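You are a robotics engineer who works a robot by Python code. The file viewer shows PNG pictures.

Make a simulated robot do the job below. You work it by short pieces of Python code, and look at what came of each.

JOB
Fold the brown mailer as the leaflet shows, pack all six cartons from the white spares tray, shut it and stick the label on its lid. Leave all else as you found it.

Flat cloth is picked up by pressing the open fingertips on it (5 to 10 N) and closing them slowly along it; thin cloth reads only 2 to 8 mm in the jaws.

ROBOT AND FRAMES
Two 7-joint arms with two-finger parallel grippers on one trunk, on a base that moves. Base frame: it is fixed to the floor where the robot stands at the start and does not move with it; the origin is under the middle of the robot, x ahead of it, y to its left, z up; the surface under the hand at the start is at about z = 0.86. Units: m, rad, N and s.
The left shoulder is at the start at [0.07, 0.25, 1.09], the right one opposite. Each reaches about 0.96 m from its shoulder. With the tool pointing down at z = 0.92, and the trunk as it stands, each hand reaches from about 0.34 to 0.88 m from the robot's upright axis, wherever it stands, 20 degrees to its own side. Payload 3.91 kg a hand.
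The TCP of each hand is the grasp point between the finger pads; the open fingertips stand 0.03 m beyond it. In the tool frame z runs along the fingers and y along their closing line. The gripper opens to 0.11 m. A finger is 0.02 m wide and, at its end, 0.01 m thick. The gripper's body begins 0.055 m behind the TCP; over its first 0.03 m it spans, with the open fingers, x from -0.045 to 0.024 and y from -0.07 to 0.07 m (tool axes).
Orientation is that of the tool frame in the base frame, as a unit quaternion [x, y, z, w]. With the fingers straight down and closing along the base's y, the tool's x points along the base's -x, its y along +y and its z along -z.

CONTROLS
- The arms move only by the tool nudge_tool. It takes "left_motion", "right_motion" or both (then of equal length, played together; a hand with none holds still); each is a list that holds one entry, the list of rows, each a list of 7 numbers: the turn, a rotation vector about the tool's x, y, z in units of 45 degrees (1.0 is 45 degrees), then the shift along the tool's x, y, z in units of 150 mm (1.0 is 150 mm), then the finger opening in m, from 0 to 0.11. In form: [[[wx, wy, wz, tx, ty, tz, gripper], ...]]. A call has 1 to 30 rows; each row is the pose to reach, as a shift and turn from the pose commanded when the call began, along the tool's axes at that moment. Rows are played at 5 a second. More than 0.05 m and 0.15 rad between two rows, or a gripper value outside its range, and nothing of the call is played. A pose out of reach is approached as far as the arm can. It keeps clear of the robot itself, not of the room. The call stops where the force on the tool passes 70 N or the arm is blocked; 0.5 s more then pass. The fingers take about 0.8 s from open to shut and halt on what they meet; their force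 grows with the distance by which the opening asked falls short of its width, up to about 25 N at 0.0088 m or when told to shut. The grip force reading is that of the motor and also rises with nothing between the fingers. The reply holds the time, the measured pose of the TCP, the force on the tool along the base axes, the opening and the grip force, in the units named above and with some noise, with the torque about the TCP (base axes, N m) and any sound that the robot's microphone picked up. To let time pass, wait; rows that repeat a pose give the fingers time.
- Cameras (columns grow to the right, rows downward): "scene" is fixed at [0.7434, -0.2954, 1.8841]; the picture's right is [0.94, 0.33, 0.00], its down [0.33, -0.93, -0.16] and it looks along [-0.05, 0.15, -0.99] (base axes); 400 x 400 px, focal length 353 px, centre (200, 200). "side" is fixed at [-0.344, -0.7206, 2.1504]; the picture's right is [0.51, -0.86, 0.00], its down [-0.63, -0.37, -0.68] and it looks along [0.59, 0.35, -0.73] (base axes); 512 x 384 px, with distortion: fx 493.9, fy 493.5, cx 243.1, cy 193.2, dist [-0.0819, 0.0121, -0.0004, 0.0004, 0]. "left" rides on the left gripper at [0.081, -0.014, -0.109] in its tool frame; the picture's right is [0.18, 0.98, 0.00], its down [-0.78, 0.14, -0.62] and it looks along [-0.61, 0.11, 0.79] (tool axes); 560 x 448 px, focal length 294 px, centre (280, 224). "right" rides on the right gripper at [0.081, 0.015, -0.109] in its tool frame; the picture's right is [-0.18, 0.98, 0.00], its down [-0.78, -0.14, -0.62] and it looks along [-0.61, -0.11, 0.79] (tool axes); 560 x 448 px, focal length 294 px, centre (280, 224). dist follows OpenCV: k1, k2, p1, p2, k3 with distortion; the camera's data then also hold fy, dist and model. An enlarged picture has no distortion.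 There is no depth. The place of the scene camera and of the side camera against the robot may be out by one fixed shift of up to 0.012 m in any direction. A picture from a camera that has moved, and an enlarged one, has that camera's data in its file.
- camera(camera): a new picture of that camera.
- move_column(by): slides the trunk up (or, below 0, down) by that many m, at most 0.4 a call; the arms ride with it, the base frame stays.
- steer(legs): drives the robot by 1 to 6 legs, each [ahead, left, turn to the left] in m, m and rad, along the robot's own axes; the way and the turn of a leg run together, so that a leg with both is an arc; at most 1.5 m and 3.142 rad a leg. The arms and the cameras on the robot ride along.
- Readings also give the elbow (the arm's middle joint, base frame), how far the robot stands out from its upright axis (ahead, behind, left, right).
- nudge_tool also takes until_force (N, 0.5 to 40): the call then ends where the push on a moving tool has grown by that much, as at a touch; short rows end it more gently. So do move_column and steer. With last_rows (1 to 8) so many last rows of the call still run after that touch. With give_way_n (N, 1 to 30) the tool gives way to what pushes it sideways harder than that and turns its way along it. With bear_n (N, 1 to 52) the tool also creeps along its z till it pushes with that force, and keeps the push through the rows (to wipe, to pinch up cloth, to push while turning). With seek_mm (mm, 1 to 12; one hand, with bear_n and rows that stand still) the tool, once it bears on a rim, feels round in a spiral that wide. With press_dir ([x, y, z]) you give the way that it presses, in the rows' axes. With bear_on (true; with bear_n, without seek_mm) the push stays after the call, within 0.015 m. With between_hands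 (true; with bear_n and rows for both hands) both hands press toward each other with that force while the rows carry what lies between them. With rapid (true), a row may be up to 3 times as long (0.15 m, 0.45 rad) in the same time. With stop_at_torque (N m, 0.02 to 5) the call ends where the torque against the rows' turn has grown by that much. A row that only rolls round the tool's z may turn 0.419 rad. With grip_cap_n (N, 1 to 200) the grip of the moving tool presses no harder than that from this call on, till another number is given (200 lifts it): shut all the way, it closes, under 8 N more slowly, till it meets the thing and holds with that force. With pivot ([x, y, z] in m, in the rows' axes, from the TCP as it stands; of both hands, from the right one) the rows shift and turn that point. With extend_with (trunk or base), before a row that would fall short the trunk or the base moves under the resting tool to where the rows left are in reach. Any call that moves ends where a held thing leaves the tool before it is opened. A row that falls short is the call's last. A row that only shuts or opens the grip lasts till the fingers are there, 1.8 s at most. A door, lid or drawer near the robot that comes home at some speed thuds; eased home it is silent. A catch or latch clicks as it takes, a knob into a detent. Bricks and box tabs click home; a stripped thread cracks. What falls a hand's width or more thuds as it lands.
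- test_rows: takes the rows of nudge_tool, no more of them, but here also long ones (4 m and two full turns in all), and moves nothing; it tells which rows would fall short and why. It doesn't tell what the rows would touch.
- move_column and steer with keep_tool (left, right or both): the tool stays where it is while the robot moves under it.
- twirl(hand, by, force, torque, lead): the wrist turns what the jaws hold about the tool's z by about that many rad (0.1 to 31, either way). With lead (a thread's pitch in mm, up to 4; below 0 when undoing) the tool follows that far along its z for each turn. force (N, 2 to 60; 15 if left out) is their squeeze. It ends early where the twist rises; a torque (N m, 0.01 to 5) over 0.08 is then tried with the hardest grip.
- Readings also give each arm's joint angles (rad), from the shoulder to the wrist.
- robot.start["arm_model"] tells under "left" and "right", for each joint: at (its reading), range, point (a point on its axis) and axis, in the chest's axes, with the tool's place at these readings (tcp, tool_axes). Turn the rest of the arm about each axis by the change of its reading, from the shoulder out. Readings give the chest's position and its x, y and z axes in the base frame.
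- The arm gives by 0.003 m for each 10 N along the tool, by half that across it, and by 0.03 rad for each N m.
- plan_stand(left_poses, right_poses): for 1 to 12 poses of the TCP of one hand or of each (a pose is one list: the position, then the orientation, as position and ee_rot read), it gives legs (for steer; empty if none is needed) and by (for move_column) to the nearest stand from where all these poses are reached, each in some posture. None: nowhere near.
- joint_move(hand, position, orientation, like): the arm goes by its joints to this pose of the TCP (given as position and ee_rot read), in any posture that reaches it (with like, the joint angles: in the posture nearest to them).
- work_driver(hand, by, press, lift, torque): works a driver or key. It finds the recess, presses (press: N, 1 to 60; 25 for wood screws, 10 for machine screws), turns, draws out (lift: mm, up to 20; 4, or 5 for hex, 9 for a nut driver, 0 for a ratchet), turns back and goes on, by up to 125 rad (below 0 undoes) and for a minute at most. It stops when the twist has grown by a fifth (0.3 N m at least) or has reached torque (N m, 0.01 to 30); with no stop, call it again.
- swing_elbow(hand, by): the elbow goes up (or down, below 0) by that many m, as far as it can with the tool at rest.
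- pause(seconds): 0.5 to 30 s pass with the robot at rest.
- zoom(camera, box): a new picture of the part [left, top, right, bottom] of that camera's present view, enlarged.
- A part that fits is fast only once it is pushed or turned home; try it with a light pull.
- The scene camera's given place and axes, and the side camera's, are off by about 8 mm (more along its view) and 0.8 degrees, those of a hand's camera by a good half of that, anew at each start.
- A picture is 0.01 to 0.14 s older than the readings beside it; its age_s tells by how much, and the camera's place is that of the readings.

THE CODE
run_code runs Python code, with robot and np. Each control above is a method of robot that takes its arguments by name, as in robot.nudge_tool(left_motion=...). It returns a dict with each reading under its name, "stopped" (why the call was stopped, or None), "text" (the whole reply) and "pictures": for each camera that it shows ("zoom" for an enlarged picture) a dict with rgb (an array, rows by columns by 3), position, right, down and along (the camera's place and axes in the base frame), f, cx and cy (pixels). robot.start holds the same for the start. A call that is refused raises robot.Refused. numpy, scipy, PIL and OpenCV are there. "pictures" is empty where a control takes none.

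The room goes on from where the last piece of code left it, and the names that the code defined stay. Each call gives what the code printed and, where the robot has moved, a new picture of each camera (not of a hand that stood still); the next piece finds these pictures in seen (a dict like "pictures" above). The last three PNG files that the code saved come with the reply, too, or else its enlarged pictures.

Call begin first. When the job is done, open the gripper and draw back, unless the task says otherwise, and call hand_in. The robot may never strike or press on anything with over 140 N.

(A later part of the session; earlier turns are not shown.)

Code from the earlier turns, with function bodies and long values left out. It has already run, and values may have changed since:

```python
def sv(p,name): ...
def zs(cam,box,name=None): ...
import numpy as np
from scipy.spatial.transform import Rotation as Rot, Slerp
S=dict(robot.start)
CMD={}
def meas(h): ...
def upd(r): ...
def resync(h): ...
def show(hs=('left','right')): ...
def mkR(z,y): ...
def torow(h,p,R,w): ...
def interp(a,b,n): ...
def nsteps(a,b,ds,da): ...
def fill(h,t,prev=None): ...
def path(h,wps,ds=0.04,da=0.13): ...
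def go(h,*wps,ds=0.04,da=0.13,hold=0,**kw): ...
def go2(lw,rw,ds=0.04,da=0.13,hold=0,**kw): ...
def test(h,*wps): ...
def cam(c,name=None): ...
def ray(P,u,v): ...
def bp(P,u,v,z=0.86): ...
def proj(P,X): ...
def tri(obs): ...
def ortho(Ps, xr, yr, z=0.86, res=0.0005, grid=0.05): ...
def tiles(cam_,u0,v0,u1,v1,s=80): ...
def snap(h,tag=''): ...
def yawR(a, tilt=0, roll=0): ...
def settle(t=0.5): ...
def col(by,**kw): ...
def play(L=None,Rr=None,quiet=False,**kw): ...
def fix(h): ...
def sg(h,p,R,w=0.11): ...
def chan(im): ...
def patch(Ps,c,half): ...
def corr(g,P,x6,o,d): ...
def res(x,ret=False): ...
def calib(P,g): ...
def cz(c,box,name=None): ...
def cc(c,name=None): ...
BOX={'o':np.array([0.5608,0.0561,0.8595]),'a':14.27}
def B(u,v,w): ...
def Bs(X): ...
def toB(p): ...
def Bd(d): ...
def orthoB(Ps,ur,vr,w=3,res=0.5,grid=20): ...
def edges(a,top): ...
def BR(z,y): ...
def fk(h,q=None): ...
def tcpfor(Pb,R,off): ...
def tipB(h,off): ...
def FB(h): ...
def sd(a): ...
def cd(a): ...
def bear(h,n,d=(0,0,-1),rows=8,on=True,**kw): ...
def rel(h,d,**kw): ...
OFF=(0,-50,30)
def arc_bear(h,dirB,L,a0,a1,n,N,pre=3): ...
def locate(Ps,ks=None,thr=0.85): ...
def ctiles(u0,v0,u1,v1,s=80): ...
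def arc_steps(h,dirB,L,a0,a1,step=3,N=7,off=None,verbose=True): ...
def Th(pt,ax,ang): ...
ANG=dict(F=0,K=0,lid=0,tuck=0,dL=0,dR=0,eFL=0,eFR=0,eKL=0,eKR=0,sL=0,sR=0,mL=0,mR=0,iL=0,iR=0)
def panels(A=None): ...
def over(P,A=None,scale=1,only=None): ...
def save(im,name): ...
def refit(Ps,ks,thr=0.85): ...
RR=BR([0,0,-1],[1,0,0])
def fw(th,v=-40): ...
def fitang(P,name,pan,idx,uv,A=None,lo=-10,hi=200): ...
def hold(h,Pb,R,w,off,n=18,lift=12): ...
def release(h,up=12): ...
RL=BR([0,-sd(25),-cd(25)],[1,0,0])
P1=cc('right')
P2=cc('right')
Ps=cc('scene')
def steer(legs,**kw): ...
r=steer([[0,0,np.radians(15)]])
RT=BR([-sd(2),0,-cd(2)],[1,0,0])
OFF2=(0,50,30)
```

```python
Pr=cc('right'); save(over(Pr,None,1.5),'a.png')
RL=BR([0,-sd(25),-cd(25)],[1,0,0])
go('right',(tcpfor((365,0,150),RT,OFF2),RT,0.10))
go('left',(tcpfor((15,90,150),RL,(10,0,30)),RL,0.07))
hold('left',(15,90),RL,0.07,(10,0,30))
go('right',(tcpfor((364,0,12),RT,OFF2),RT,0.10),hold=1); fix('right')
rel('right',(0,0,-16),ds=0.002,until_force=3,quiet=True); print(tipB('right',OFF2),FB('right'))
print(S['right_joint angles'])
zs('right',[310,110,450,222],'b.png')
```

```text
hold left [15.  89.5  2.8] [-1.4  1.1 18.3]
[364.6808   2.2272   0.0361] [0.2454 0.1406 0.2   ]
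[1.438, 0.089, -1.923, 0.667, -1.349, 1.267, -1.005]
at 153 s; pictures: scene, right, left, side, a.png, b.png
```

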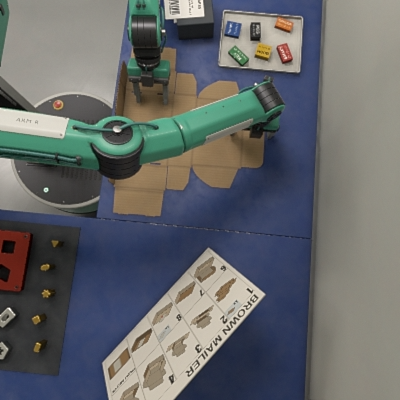

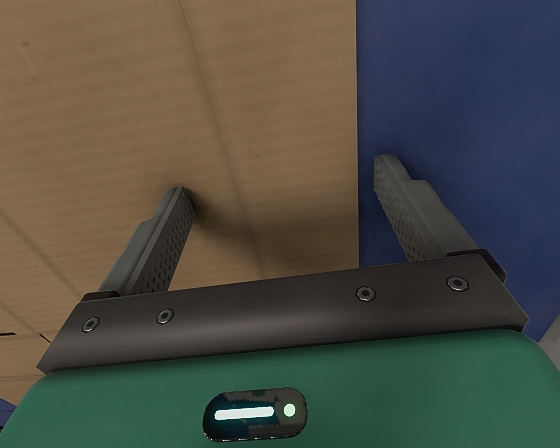

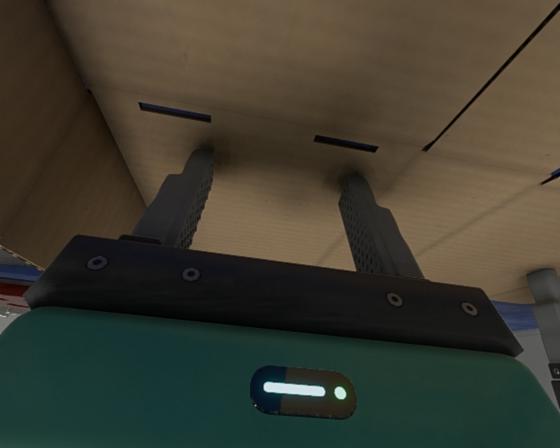

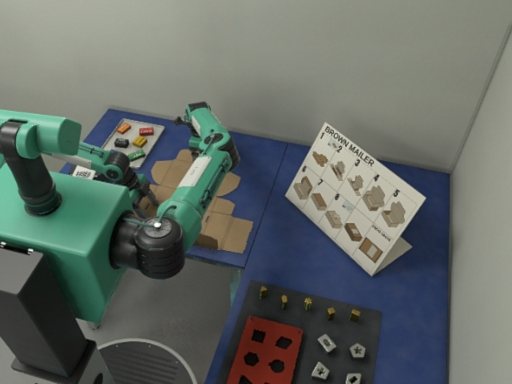

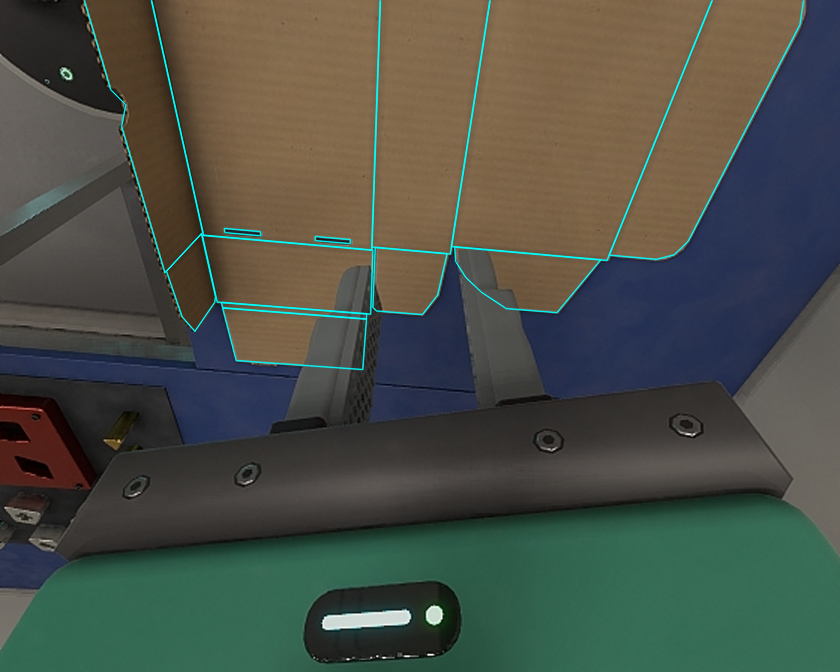

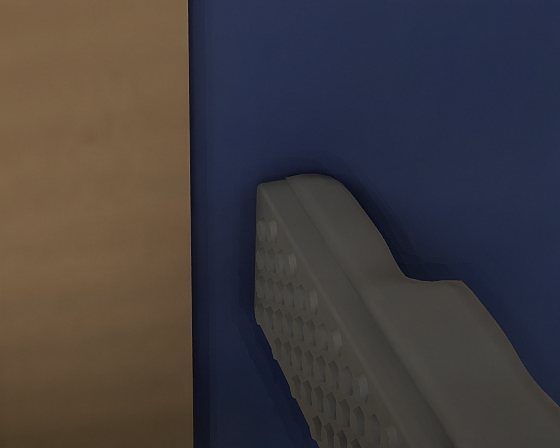

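```python
def edge_push(h,d,off,N=6.5,first=5,maxn=10):
    d=np.array(d,float)
    rel(h,d*first,ds=0.002,hold=1)
    for i in range(maxn):
        rel(h,d*1.5,hold=2); print(tipB(h,off).round(1),FB(h).round(1))
        if FB(h)@d<-N: return True
    return False
if edge_push('right',(-1,0,0),OFF2,N=5.5):
    ims=[zs('right',[310,110,450,222])['rgb']]
    arc_steps('right',(-1,0,0),282,0,8,step=1,N=5,off=OFF2)
    ims.append(zs('right',[310,110,450,222])['rgb']); save(np.hstack(ims),'a.png')
```

```text
[357.4   2.3   0.4] [0.6 1.2 1.7]
[356.2   3.    1. ] [ 2.8 -0.3  1.7]
[355.9   2.8   1. ] [3.8 1.3 1.2]
[354.6   0.2   1.5] [6.4 0.4 2.1]
1 [354.3   1.1   5.1] Fr 4.9 Ft -0.1 [ 4.9 -0.4  0. ]
2 [354.7   2.    8.3] Fr 6.8 Ft -1.3 [ 6.8 -1.1 -1.1]
3 [354.3   1.   14.2] Fr 5.3 Ft -0.2 [ 5.3 -0.2  0.1]
4 [354.6   2.8  18.9] Fr 4.2 Ft -0.1 [ 4.2 -1.4  0.2]
5 [354.7   1.8  22.8] Fr 4.3 Ft -0.6 [ 4.4 -1.1 -0.2]
6 [353.3   0.6  28.2] Fr 6.0 Ft -0.4 [ 6.  -0.2  0.2]
7 [352.6   0.8  32.4] Fr 3.2 Ft -0.2 [ 3.2 -0.5  0.2]
8 [352.9   0.5  39.4] Fr 4.2 Ft 0.0 [ 4.1 -1.1  0.6]
at 163 s; pictures: scene, right, side, a.png
```

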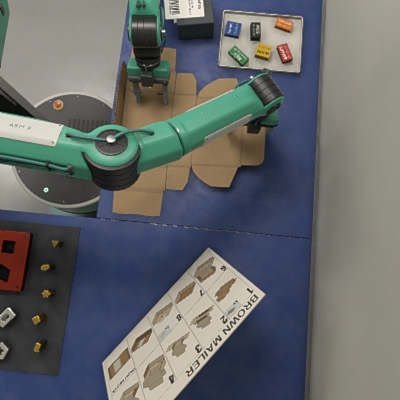

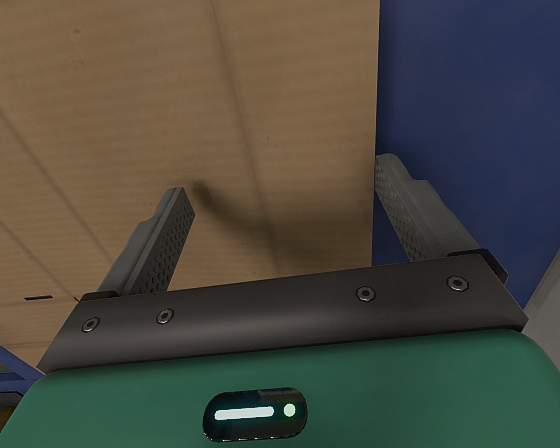

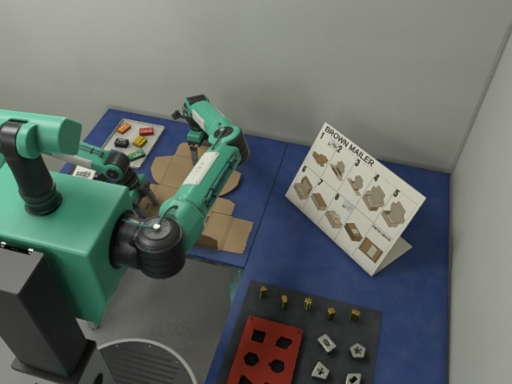

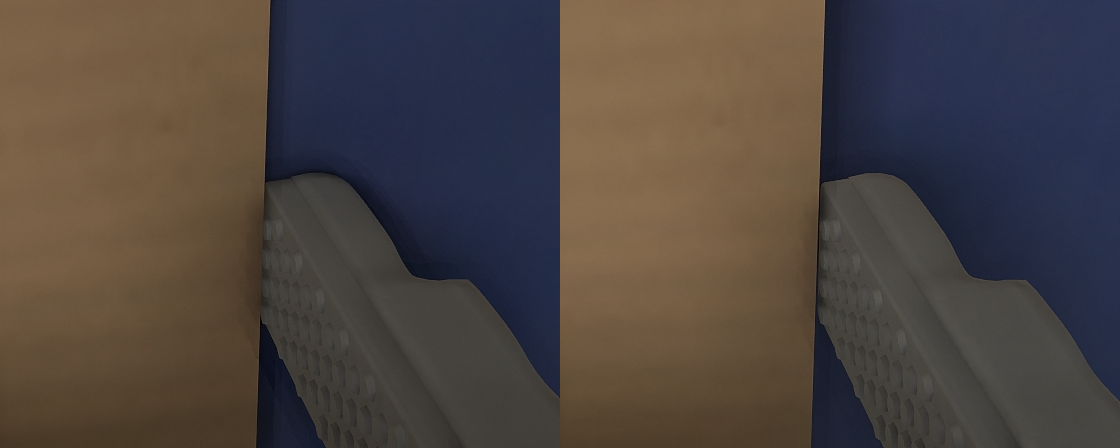

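```python
def arc_steps(h,dirB,L,a0,a1,step=3,N=7,off=None,verbose=True,gain=0.25,lim=(-1,0.8),lost=1.0):
    d=np.array(dirB,float); a=a0; up=np.array([0,0,1.])
    while a<a1-1e-6:
        F=FB(h); rad=-d*cd(a)+up*sd(a)
        c=np.clip((N-F@rad)*gain,*lim)
        b=min(a+step,a1)
        dp=d*L*(cd(a)-cd(b))+up*L*(sd(b)-sd(a))-rad*c
        rel(h,dp,hold=2,ds=0.006); a=b
        F=FB(h); rad=-d*cd(a)+up*sd(a); tan=d*sd(a)+up*cd(a)
        if verbose: print(round(a),tipB(h,off).round(1),'Fr %.1f Ft %.1f'%(F@rad,F@tan),F.round(1))
        if np.linalg.norm(F)<lost: print('lost?'); return False
    return True
arc_steps('right',(-1,0,0),282,8,30,step=2,N=3.8,off=OFF2,gain=0.45,lim=(-1,1.5))
P=cc('right'); save(over(P,{'K':22,'lid':10,'tuck':3},1.5),'a.png')
```

```text
10 [349.9   0.6  48.1] Fr 6.5 Ft 0.1 [ 6.4 -1.5  1.2]
12 [348.5   1.3  57.8] Fr 2.6 Ft -1.1 [ 2.8 -1.2 -0.5]
14 [347.5   0.3  67.2] Fr 4.9 Ft -0.5 [ 4.9 -0.1  0.7]
16 [342.9   2.3  77.7] Fr -0.3 Ft -0.0 [-0.3 -0.2 -0.1]
lost?
at 166 s; pictures: scene, right, side, a.png
```

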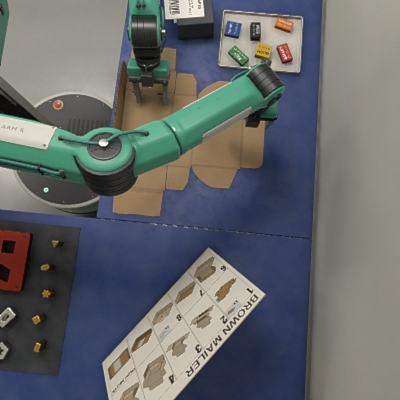

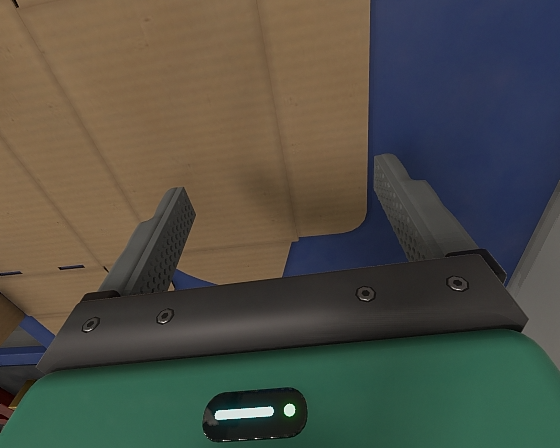

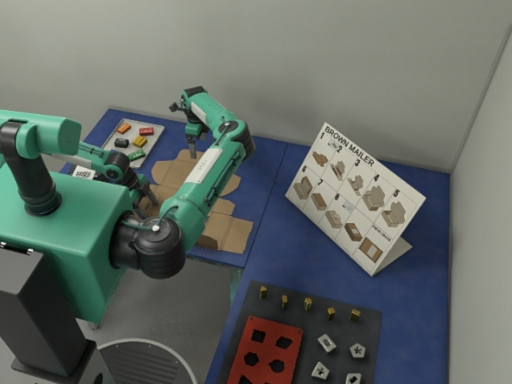

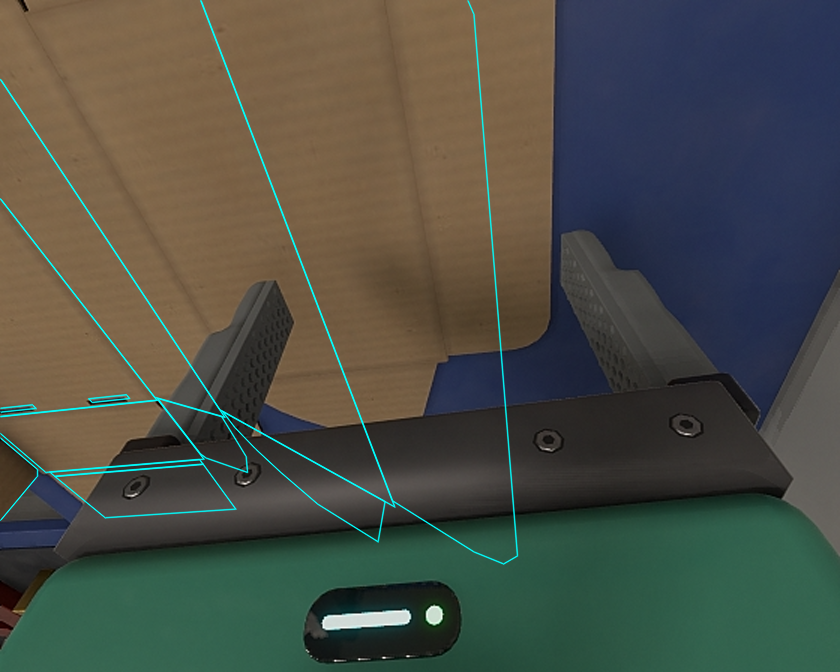

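```python
resync('right')
RT=BR([-sd(2.5),0,-cd(2.5)],[1,0,0]); OFF2=(0,45,30)
go('right',(tcpfor((365,0,70),RT,OFF2),RT,0.09),(tcpfor((365,0,12),RT,OFF2),RT,0.09),hold=1,grip_cap_n=2.7); fix('right')
rel('right',(0,0,-16),ds=0.002,until_force=3,quiet=True); print(tipB('right',OFF2),FB('right'))
rel('right',(-6,0,0),ds=0.002,hold=1)
for i in range(6):
    rel('right',(-2,0,0),hold=2); print(tipB('right',OFF2).round(1),FB('right').round(1),S['right_width'],S['right_grasp_force'])
    if S['right_width']>0.098: break
zs('right',[310,110,450,222],'a.png')
```

```text
[366.8185  -2.1959   1.3568] [-0.3157 -0.0179 -0.1   ]
[361.8  -0.5   0.5] [ 2.6 -0.3  2.6] 0.0912 1.2
[358.8  -0.1  -0.2] [ 2.4 -1.1  2.2] 0.0912 1.1
[355.1   1.    1. ] [2.7 0.2 2.3] 0.0913 1.3
[355.    0.4   0.5] [4.1 0.9 1.3] 0.0915 1.8
[354.1  -0.9   1.7] [ 8.3  0.1 -1.1] 0.0924 4.1
[351.8  -2.8   2.3] [ 9.7 -1.5  0.2] 0.0938 4.3
at 176 s; pictures: scene, right, side, a.png
```

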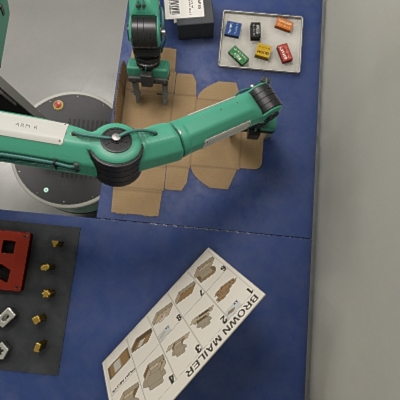

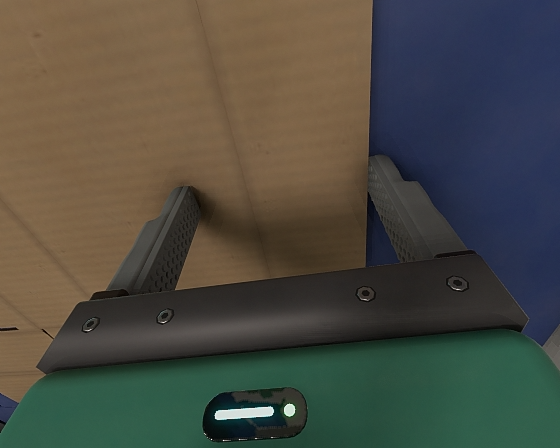

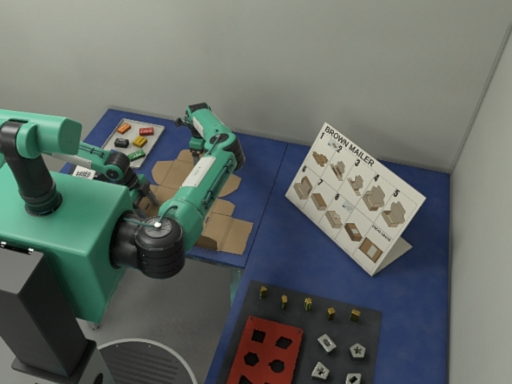

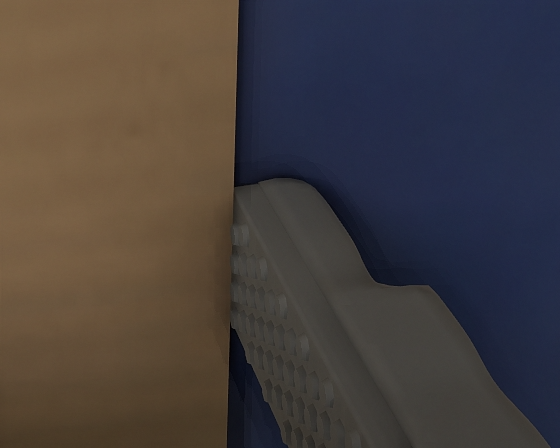

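```python
def arc_jaw(h,dirB,L,a0,a1,step,off,wgoal=0.093,wcmd=0.07,ds=0.004):
    d=np.array(dirB,float); a=a0; up=np.array([0,0,1.])
    while a<a1-1e-6:
        b=min(a+step,a1)
        c=np.clip((wgoal-S[h+'_width'])*500*0.7,-2,3)
        dp=d*L*(cd(a)-cd(b))+up*L*(sd(b)-sd(a))+d*c
        CMD[h][2]=wcmd
        rel(h,dp,hold=1,ds=ds); a=b
        F=FB(h); rad=-d*cd(a)+up*sd(a); tan=d*sd(a)+up*cd(a)
        print(round(a),tipB(h,(0,np.sign(off[1])*S[h+'_width']*500,30)).round(1),'Fr %.1f Ft %.1f'%(F@rad,F@tan),F.round(1),S[h+'_width'],S[h+'_grasp_force'])
        if np.linalg.norm(F)<1 and S[h+'_width']<wgoal-0.008: print('lost?'); return False
    return True
arc_jaw('right',(-1,0,0),282,0,21,3,OFF2)
zs('right',[310,110,450,222],'a.png')
```

```text
3 [352.3  -4.1  17.5] Fr 11.1 Ft -0.2 [11.1 -3.6  0.4] 0.0886 5.7
6 [349.2  -1.3  31.8] Fr 11.1 Ft -0.4 [11.1 -4.3  0.8] 0.0924 6.0
9 [347.6  -2.3  44.8] Fr 9.2 Ft -0.9 [ 9.3 -2.5  0.6] 0.0942 4.4
12 [344.7  -0.   60.9] Fr 7.2 Ft -1.4 [ 7.3 -1.8  0.1] 0.0939 3.5
15 [342.2  -1.1  73.3] Fr 5.3 Ft -0.5 [ 5.3 -1.6  0.9] 0.0937 2.4
18 [335.6  -1.7  89.1] Fr 6.1 Ft -0.3 [5.9 0.4 1.6] 0.0937 2.9
21 [331.2  -0.9 103.1] Fr 4.4 Ft -0.7 [ 4.4 -0.8  0.9] 0.0937 2.5
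at 188 s; pictures: scene, right, side, a.png
```

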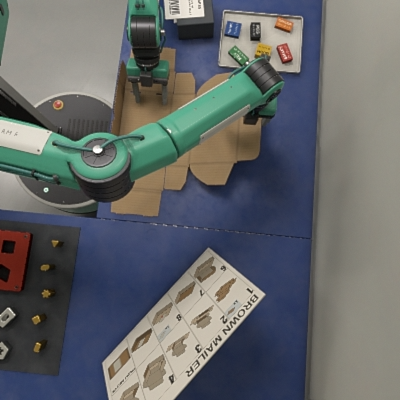

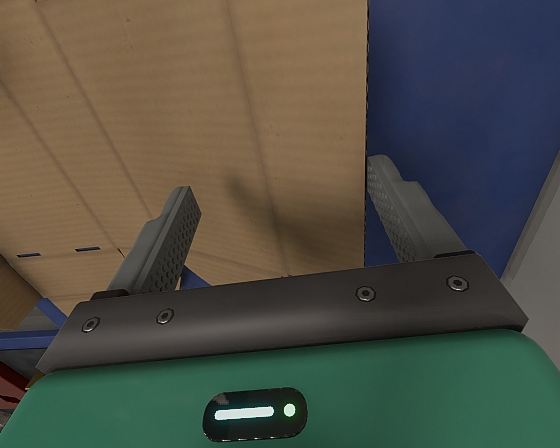

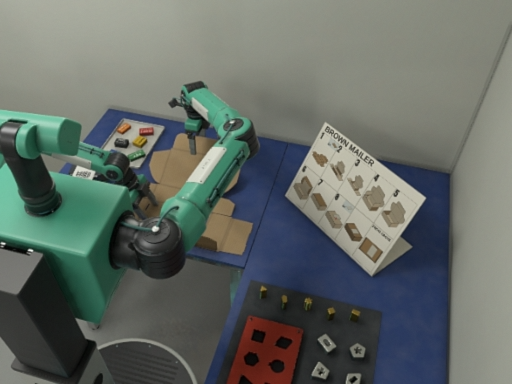

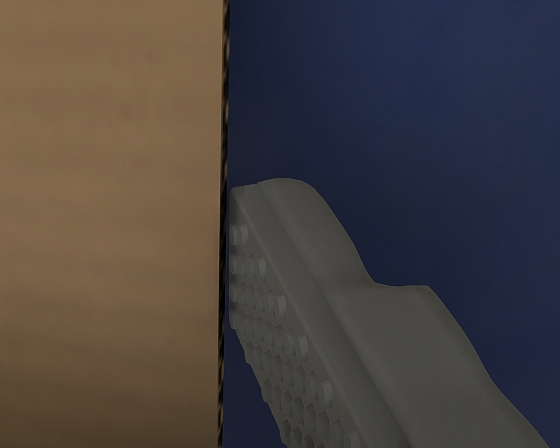

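```python
def arc_jaw2(h,dirB,L,a0,a1,step,off,N=6,ds=0.004,bias=1.0):
    d=np.array(dirB,float); a=a0; up=np.array([0,0,1.])
    while a<a1-1e-6:
        b=min(a+step,a1); rad=-d*cd(a)+up*sd(a)
        c=np.clip((N-FB(h)@rad)*0.5,-1.5,2)+bias
        dp=d*L*(cd(a)-cd(b))+up*L*(sd(b)-sd(a))-rad*c
        rel(h,dp,hold=0,ds=ds); a=b
        F=FB(h); rad=-d*cd(a)+up*sd(a); tan=d*sd(a)+up*cd(a)
        print(round(a),tipB(h,(0,np.sign(off[1])*S[h+'_width']*500,30)).round(1),'Fr %.1f Ft %.1f'%(F@rad,F@tan),F.round(1),S[h+'_width'],S[h+'_grasp_force'])
        if np.linalg.norm(F)<1.0: print('lost?'); return False
    return True
arc_jaw2('right',(-1,0,0),278,21,39,3,OFF2,N=5)
P=cc('right'); save(over(P,{'K':22,'lid':22,'tuck':5},1.5),'a.png'); zs('right',[310,110,450,222],'b.png')
```

```text
24 [325.5  -1.2 114.2] Fr 5.2 Ft -0.9 [ 5.1 -0.8  1.3] 0.0937 2.6
27 [318.5  -1.  127.1] Fr 5.9 Ft -0.4 [ 5.5 -0.9  2.3] 0.0936 2.6
30 [309.   -1.7 141. ] Fr 3.6 Ft -0.7 [3.4 0.1 1.2] 0.0933 1.5
33 [302.1  -0.4 151.7] Fr 3.6 Ft -2.0 [4.1 0.2 0.3] 0.0933 1.2
36 [286.1  -0.9 162.5] Fr 1.0 Ft 0.1 [ 0.8 -0.2  0.7] 0.0828 0.1
39 [268.9   0.3 172.1] Fr 1.0 Ft 0.3 [0.6 0.4 0.9] 0.0705 0.1
at 200 s; pictures: scene, right, side, a.png, b.png
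```

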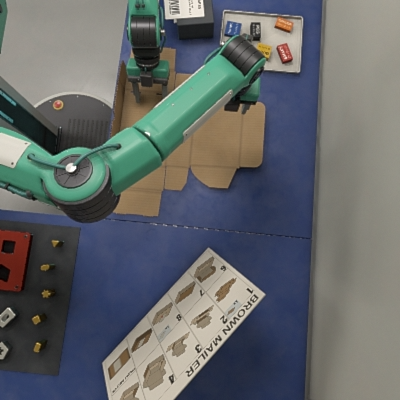

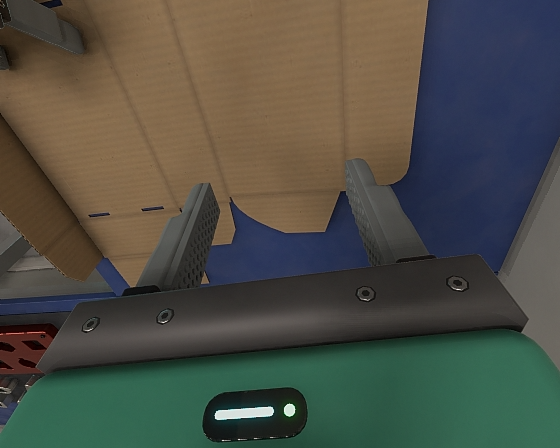

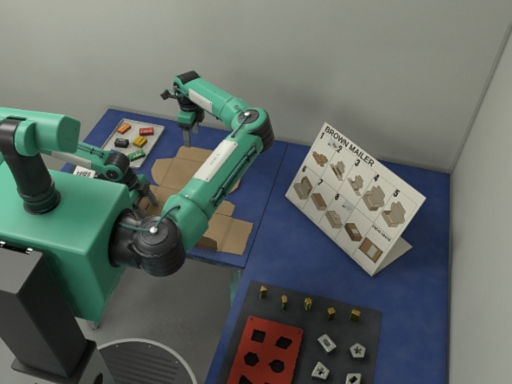

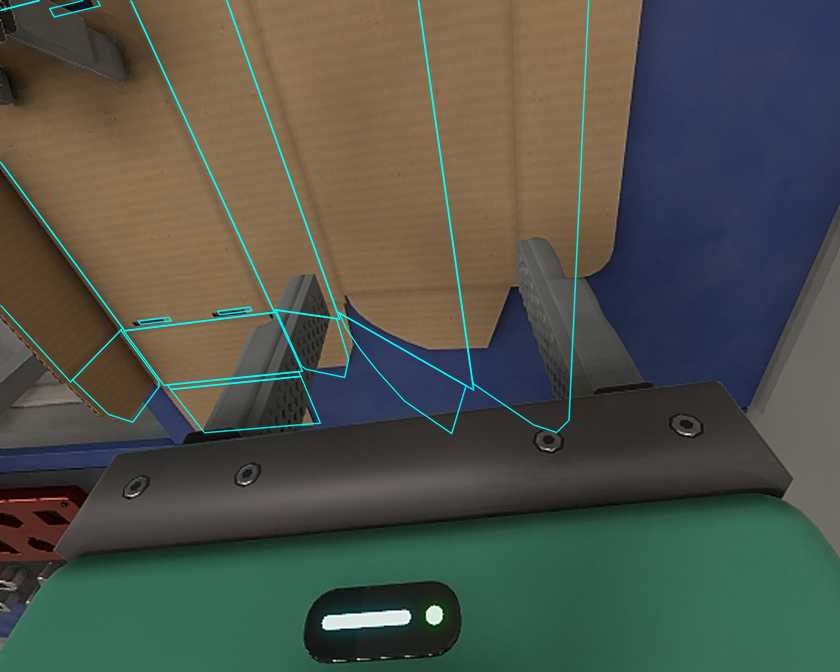

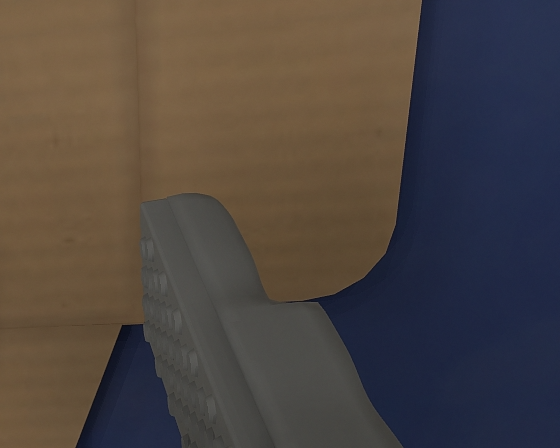

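```python
go('right',(B(230,-250,200),BR([0,0,-1],[1,0,0]),0.10),grip_cap_n=200)
refit(ctiles(80,0,300,250),['sl1','sl2','sr1','sr2','Lw_b','Lw_f','Rw_b','Rw_f','nL','nR'])
go('right',(B(250,-230,110),BR([0,0,-1],[0,1,0])),(B(250,-230,110),BR([0,sd(20),-cd(20)],[-1,0,0])),hold=2)
P=cc('right'); save(over(P,None,2),'a.png')
Ps=cz('scene',[170,80,290,200]); save(over(Ps,None,2),'b.png')
```

```text
refit 4 of 4 shift [-3.6 -0. ] turn -0.57 err 0.4 {'o': array([0.4611, 0.0263, 0.8595]), 'a': np.float64(14.621110417005077)}
  >> right hand out of reach, approached as far as the arm can: row 17 (row 17: joint 7 at its end (1 is at the shoulder); short by 0.0 m and 0.07 rad)
at 206 s; pictures: scene, right, side, a.png, b.png
```

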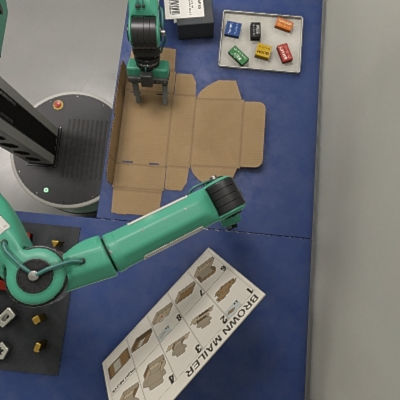

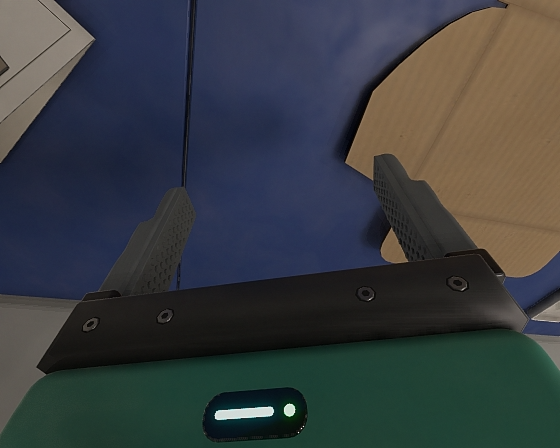

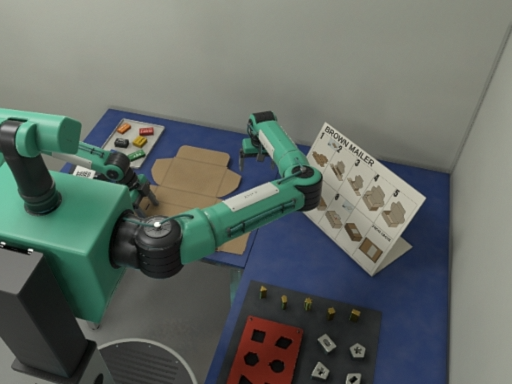

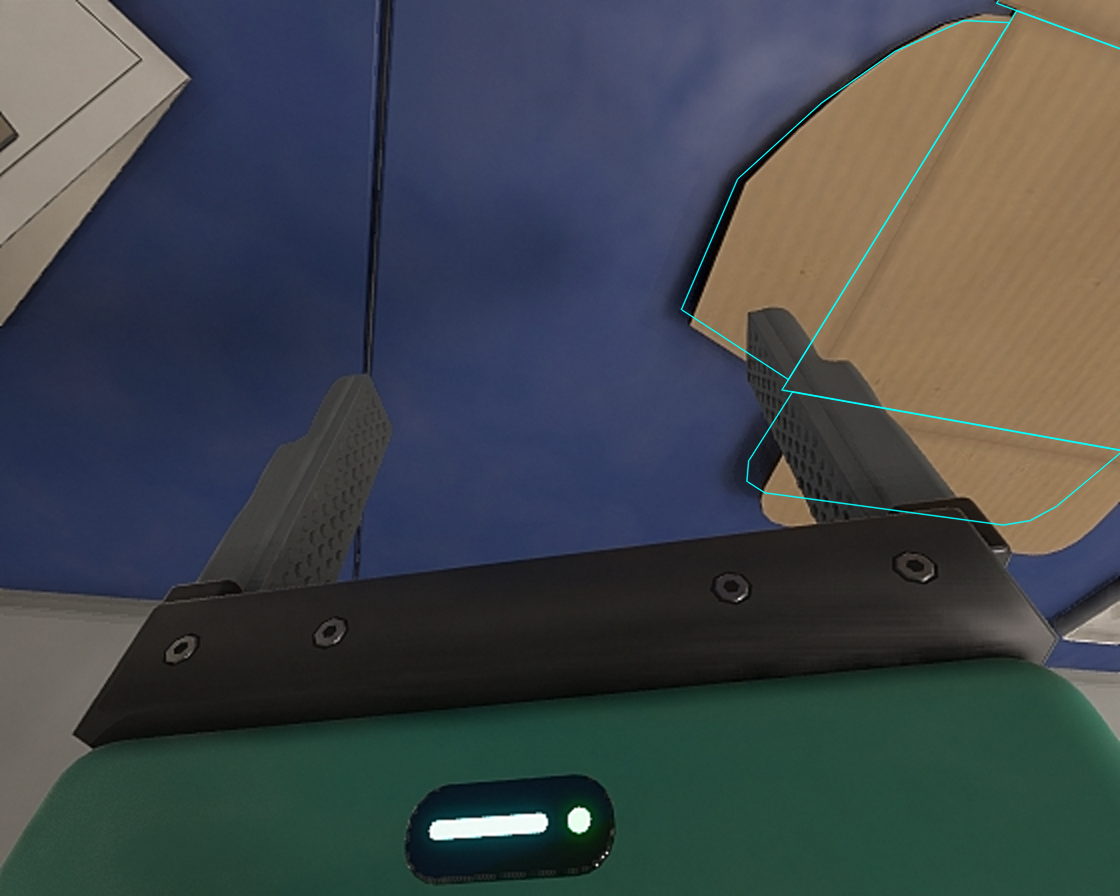

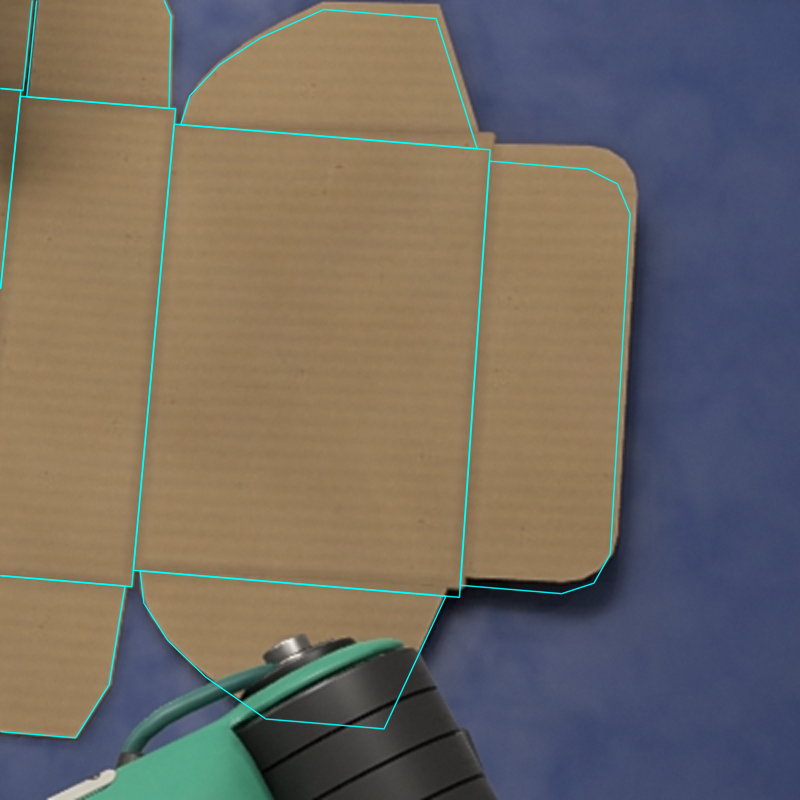

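```python
print('lid',fitang(Ps,'lid','lid',(2,),[(495/2,132/2)],lo=-5,hi=30),fitang(Ps,'lid','lid',(1,),[(466/2,591/2)],lo=-5,hi=30))
print('tuck via hand cam',fitang(P,'lid','tuck',(3,4),[(800/2,526/2),(1040/2,554/2)],lo=-5,hi=30))
Sc=calib(robot.start['pictures']['scene'],'scene'); Sd=calib(robot.start['pictures']['side'],'side')
LEAF=[tri([(Sc,208,248),(Sd,285,192)]),tri([(Sc,266,294),(Sd,325,122)]),None,tri([(Sc,102,362),(Sd,373,275)])]
LEAF[2]=LEAF[3]+LEAF[1]-LEAF[0]
for x in LEAF: print(x,toB(x).round())
print(proj(Sd,LEAF[2]))
a=cz('side',[60,140,130,200]); b=cz('scene',[155,0,225,70]); save(a['rgb'],'a.png'); save(b['rgb'],'b.png')
Pd_side,Pd_scene=a,b
```

```text
lid (np.float64(7.0), 1.1727065889645811) (np.float64(5.0), 2.2964428129543157)
tuck via hand cam (np.float64(6.0), 0.6102090527633537)
[ 0.7578 -0.2486  0.888 ] [ 218. -341.   28.]
[ 0.8979 -0.3063  1.1276] [ 339. -432.  268.]
[ 0.7326 -0.691   1.1131] [  82. -763.  254.]
[ 0.5925 -0.6333  0.8734] [ -39. -671.   14.]
[[424.0004 200.9281]]
at 206 s; pictures: a.png, b.png
```

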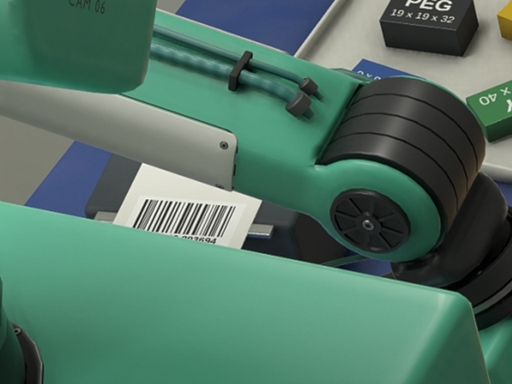

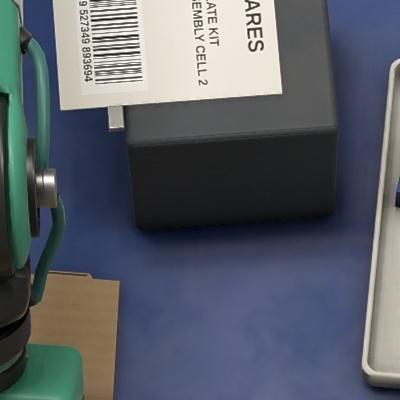

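```python
ANG['lid']=6
RP=BR([0,cd(40),-sd(40)],[0,0,1]); OFP=(0,-55,30)
print(RP.as_matrix()[:,0])
resync('right')
go('right',(B(250,-200,170),BR([0,0,-1],[0,1,0]),0.11))
test('right',(tcpfor((318,-115,100),RP,OFP),RP),(tcpfor((318,-115,10),RP,OFP),RP),(tcpfor((318,-87,10),RP,OFP),RP),(tcpfor((246,-75,172),RP,OFP),RP),(tcpfor((74,-75,243),RP,OFP),RP),(tcpfor((-110,-75,160),RP,OFP),RP))
go('right',(tcpfor((318,-115,100),RP,OFP),RP))
print(toB(fk('right')[0]).round()[[3,5]],S['right_joint angles'])
```

```text
[-0.9676 -0.2524  0.    ]
right hand would fall short: row 2, 3 (row 2: joint 7 at its end (1 is at the shoulder); short by 0.026 m and 0.0 rad; another posture of the arm reaches the last pose; with extend_with the robot looks for a place from which the rows are in reach)
[[ -41. -351.  308.]
 [ 313. -246.  286.]] [1.274, 0.557, -1.271, 0.915, -1.002, 1.288, -2.96]
at 209 s; pictures: scene, right, side
```

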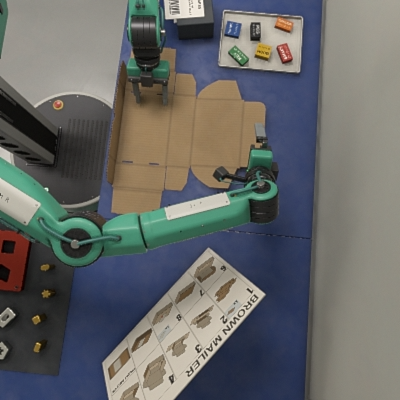

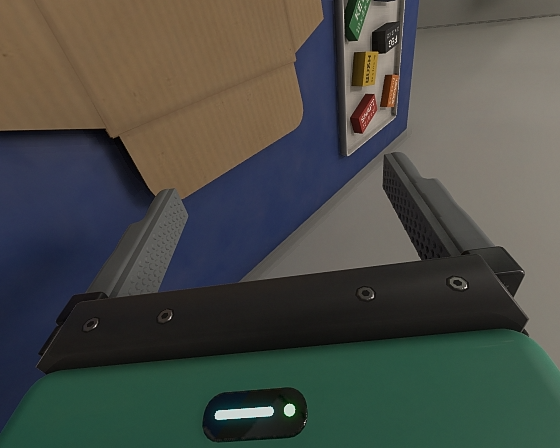

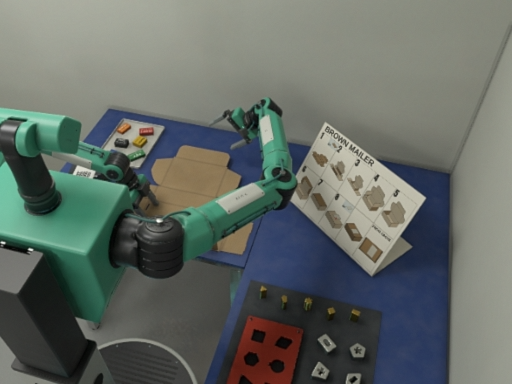

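```python
def roll(h,deg,da=0.3):
    p,R,w=CMD[h]; n=int(np.ceil(abs(np.radians(deg))/da))
    P=[(p,R*Rot.from_euler('z',deg*i/n,degrees=True),w) for i in range(1,n+1)]
    return play(L=P) if h=='left' else play(Rr=P)
def jq(h): print(h,'q',S[h+'_joint angles'],'elbow,wrist',toB(fk(h)[0]).round()[[3,5]].tolist())
roll('right',180); jq('right')
RP=BR([0,cd(40),-sd(40)],[0,0,-1]); OFP=(0,55,30)
test('right',(tcpfor((318,-115,100),RP,OFP),RP),(tcpfor((318,-115,10),RP,OFP),RP),(tcpfor((318,-87,10),RP,OFP),RP),(tcpfor((246,-75,172),RP,OFP),RP),(tcpfor((74,-75,243),RP,OFP),RP),(tcpfor((-110,-75,160),RP,OFP),RP))
go('right',(tcpfor((320,-118,25),RP,OFP),RP),hold=1); fix('right'); jq('right')
rel('right',(0,0,-22),ds=0.002,until_force=3,quiet=True); print(tipB('right',OFP),FB('right'))
P=cc('right'); save(over(P,None,2),'a.png')
```

```text
right q [1.459, 0.567, -1.7, 0.906, -0.637, 1.175, 0.068] elbow,wrist [[-32.0, -353.0, 360.0], [315.0, -246.0, 285.0]]
every row is in reach
right q [1.337, 0.508, -1.669, 0.771, -0.632, 1.166, -0.054] elbow,wrist [[-29.0, -332.0, 316.0], [317.0, -252.0, 209.0]]
[ 320.5077 -118.463     8.9294] [ 0.1851 -0.8751 -0.3   ]
at 217 s; pictures: scene, right, side, a.png
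```

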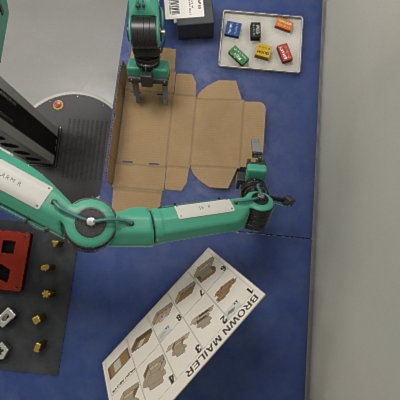

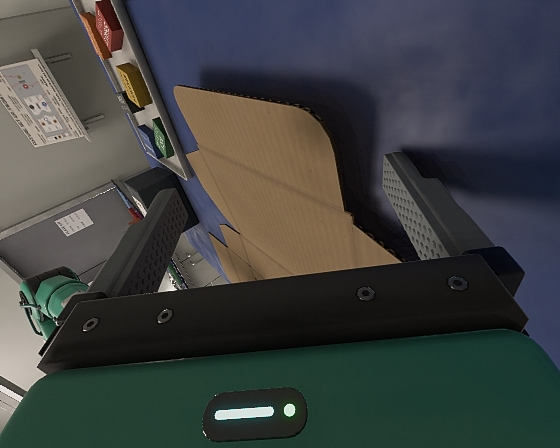

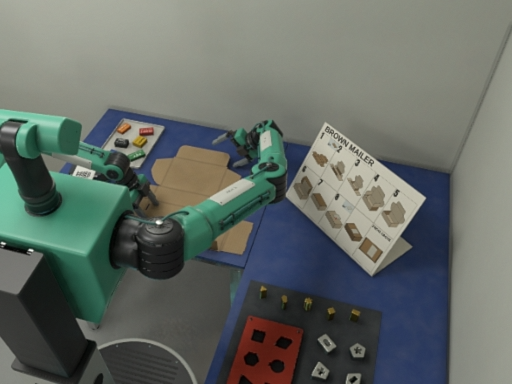

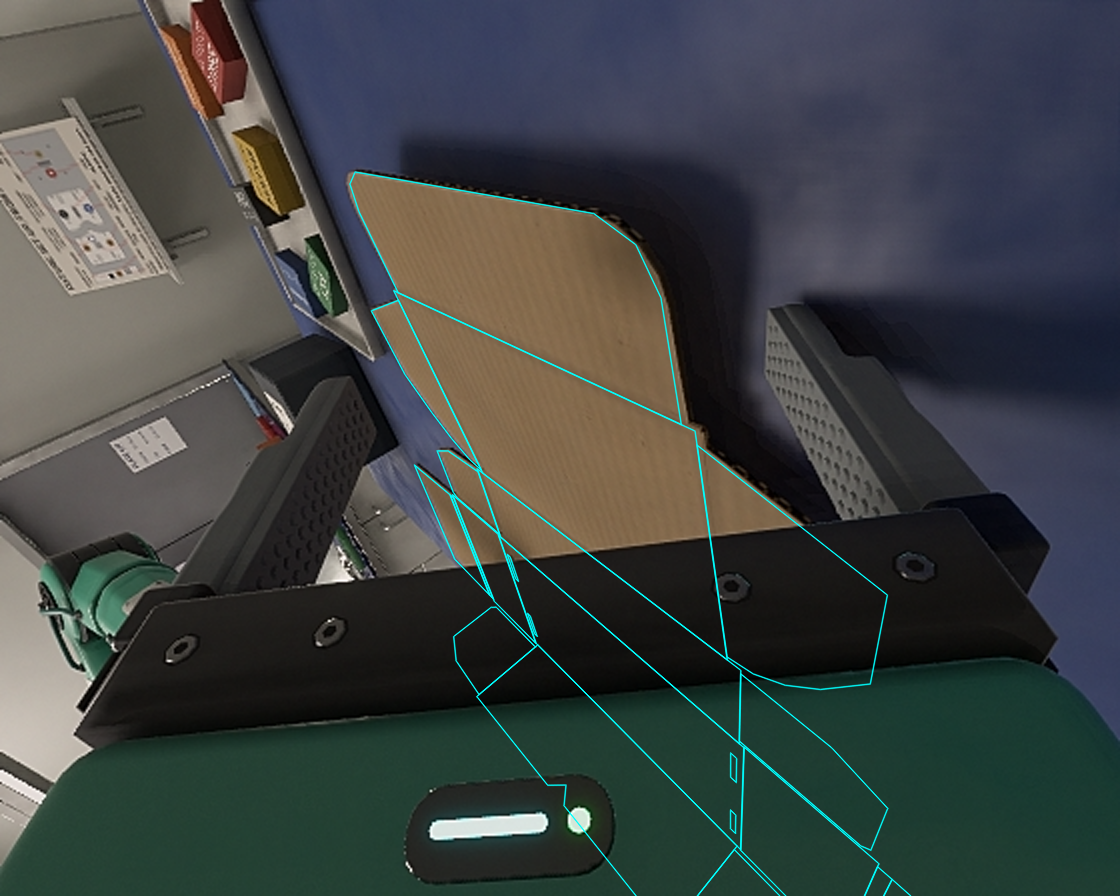

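```python
RP=BR([0,cd(28),-sd(28)],[0,0,-1])
go('right',(tcpfor((320,-115,12),RP,OFP),RP),ds=0.01,da=0.06,hold=1)
go('right',(tcpfor((320,-80,11),RP,OFP),RP),ds=0.004,hold=1); print(tipB('right',OFP),FB('right'))
def kp(th,r=245,v=-80): return (74.5+r*cd(th),v,2+r*sd(th))
ims=[cc('right')['rgb']]
for seg in ([6,10,15],[20,25,30,35,40],[45,50,55,60,66]):
    go('right',*[(tcpfor(kp(t),RP,OFP),RP) for t in seg],ds=0.01,hold=2); print(seg[-1],tipB('right',OFP).round(1),FB('right').round(1),FB('left').round(1)); jq('right')
    ims.append(cc('right')['rgb'])
save(np.vstack([np.hstack(ims[:2]),np.hstack(ims[2:])]),'a.png')
```

```text
[317.8324 -79.4839  10.854 ] [ 0.4375  0.0926 -0.2   ]
15 [311.2 -79.5  65.1] [ 0.3 -0.9 -0.5] [-2.9  1.4 18.1]
right q [1.299, 0.55, -1.543, 0.864, -0.539, 1.164, -0.068] elbow,wrist [[-39.0, -347.0, 307.0], [307.0, -247.0, 219.0]]
40 [261.  -79.1 159.8] [ 0.5 -0.3 -1.5] [-2.5  1.8 17.7]
right q [1.422, 0.747, -1.562, 1.25, -0.569, 1.054, 0.136] elbow,wrist [[-73.0, -413.0, 359.0], [255.0, -248.0, 313.0]]
66 [172.4 -79.8 226.6] [ 1.6  0.2 -0.3] [-3.2  1.9 18.2]
right q [1.518, 0.953, -1.564, 1.639, -0.621, 0.944, 0.337] elbow,wrist [[-129.0, -471.0, 391.0], [167.0, -249.0, 379.0]]
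at 229 s; pictures: scene, right, side, a.png
```

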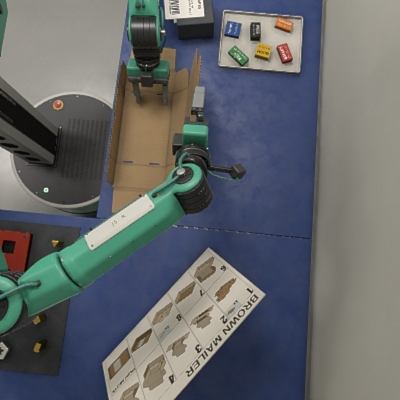

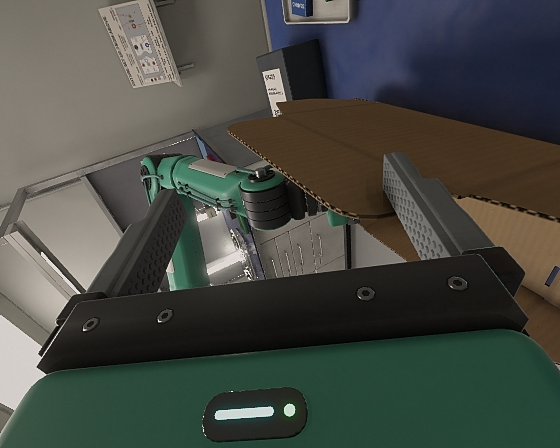

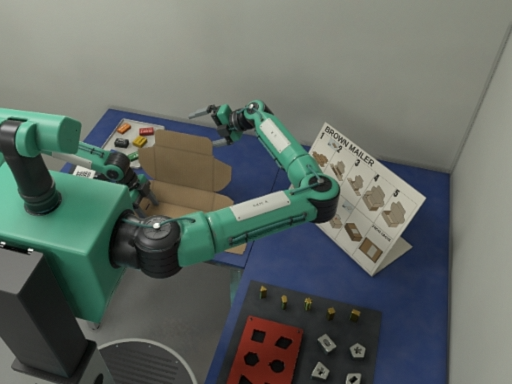

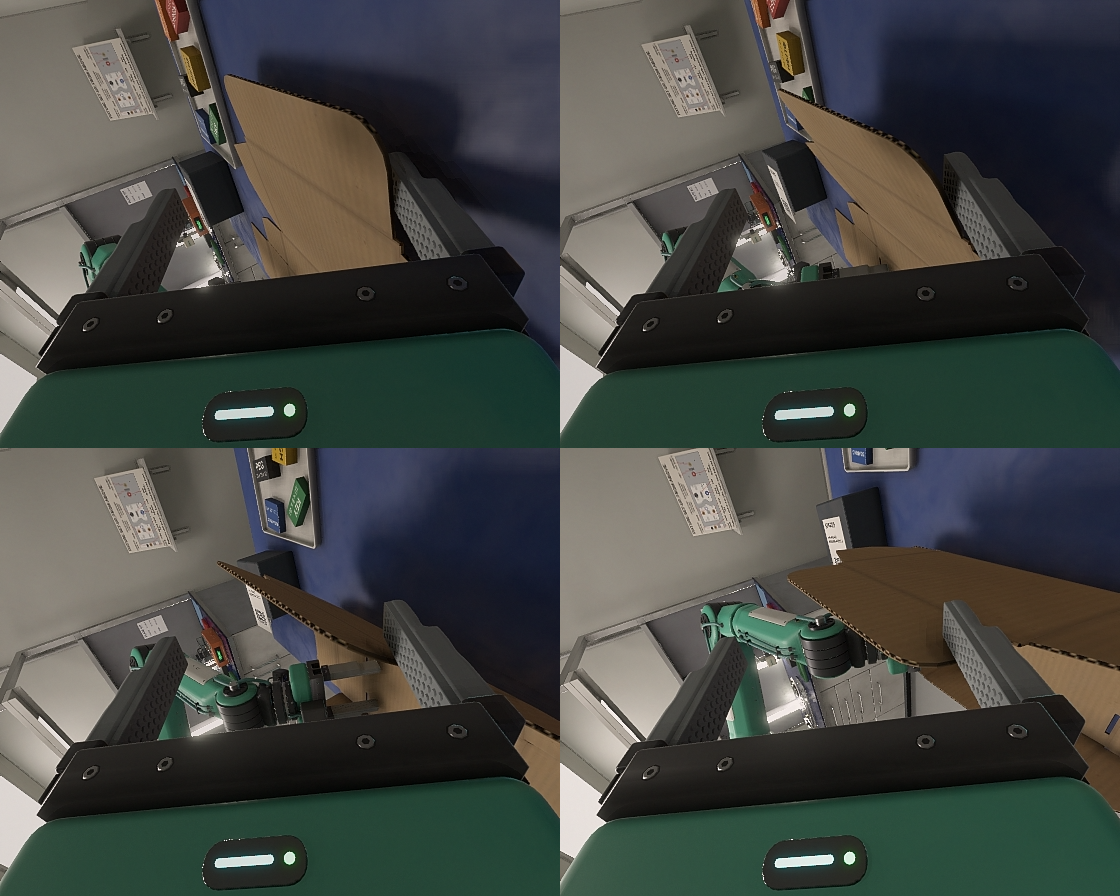

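```python
def views(A=None,name='a.png',hands=('left','right'),sbox=[90,60,270,240],dbox=[90,110,290,260]):
    Ps=cz('scene',sbox); Pd=cz('side',dbox)
    a=over(Ps,A,2); b=over(Pd,A,1.5625)
    top=np.zeros((800,1600,3),np.uint8); top[:,:800]=a; top[:b.shape[0],800:800+b.shape[1]]=b
    save(top,name); out={'scene':Ps,'side':Pd}
    if hands:
        ims=[]
        for h in hands: out[h]=cc(h); ims.append(over(out[h],A,1.5))
        save(np.hstack(ims),'h'+name)
    return out
V=views({'K':52,'lid':22,'tuck':2},hands=('left',))
go('right',*[(tcpfor(kp(t),RP,OFP),RP) for t in (60,50,40,32)],ds=0.015,hold=2); print(FB('right'))
release('left')
RL=BR([0,-sd(5),-cd(5)],[1,0,0])
go('left',(tcpfor((-5,120,30),CMD['left'][1],(10,0,30)),),(tcpfor((-5,222,30),RL,(10,0,30)),RL))
hold('left',(0,222),RL,0.09,(10,0,30),n=20); jq('left')
```

```text
[ 0.8835  1.0097 -0.2   ]
hold left [  2.2 221.8   2.7] [-1.6  0.4 19.4]
left q [1.454, 0.634, -1.967, 2.026, 1.272, -1.124, -0.115] elbow,wrist [[-60.0, 566.0, 365.0], [-2.0, 228.0, 225.0]]
at 238 s; pictures: scene, right, left, side, a.png, ha.png
```

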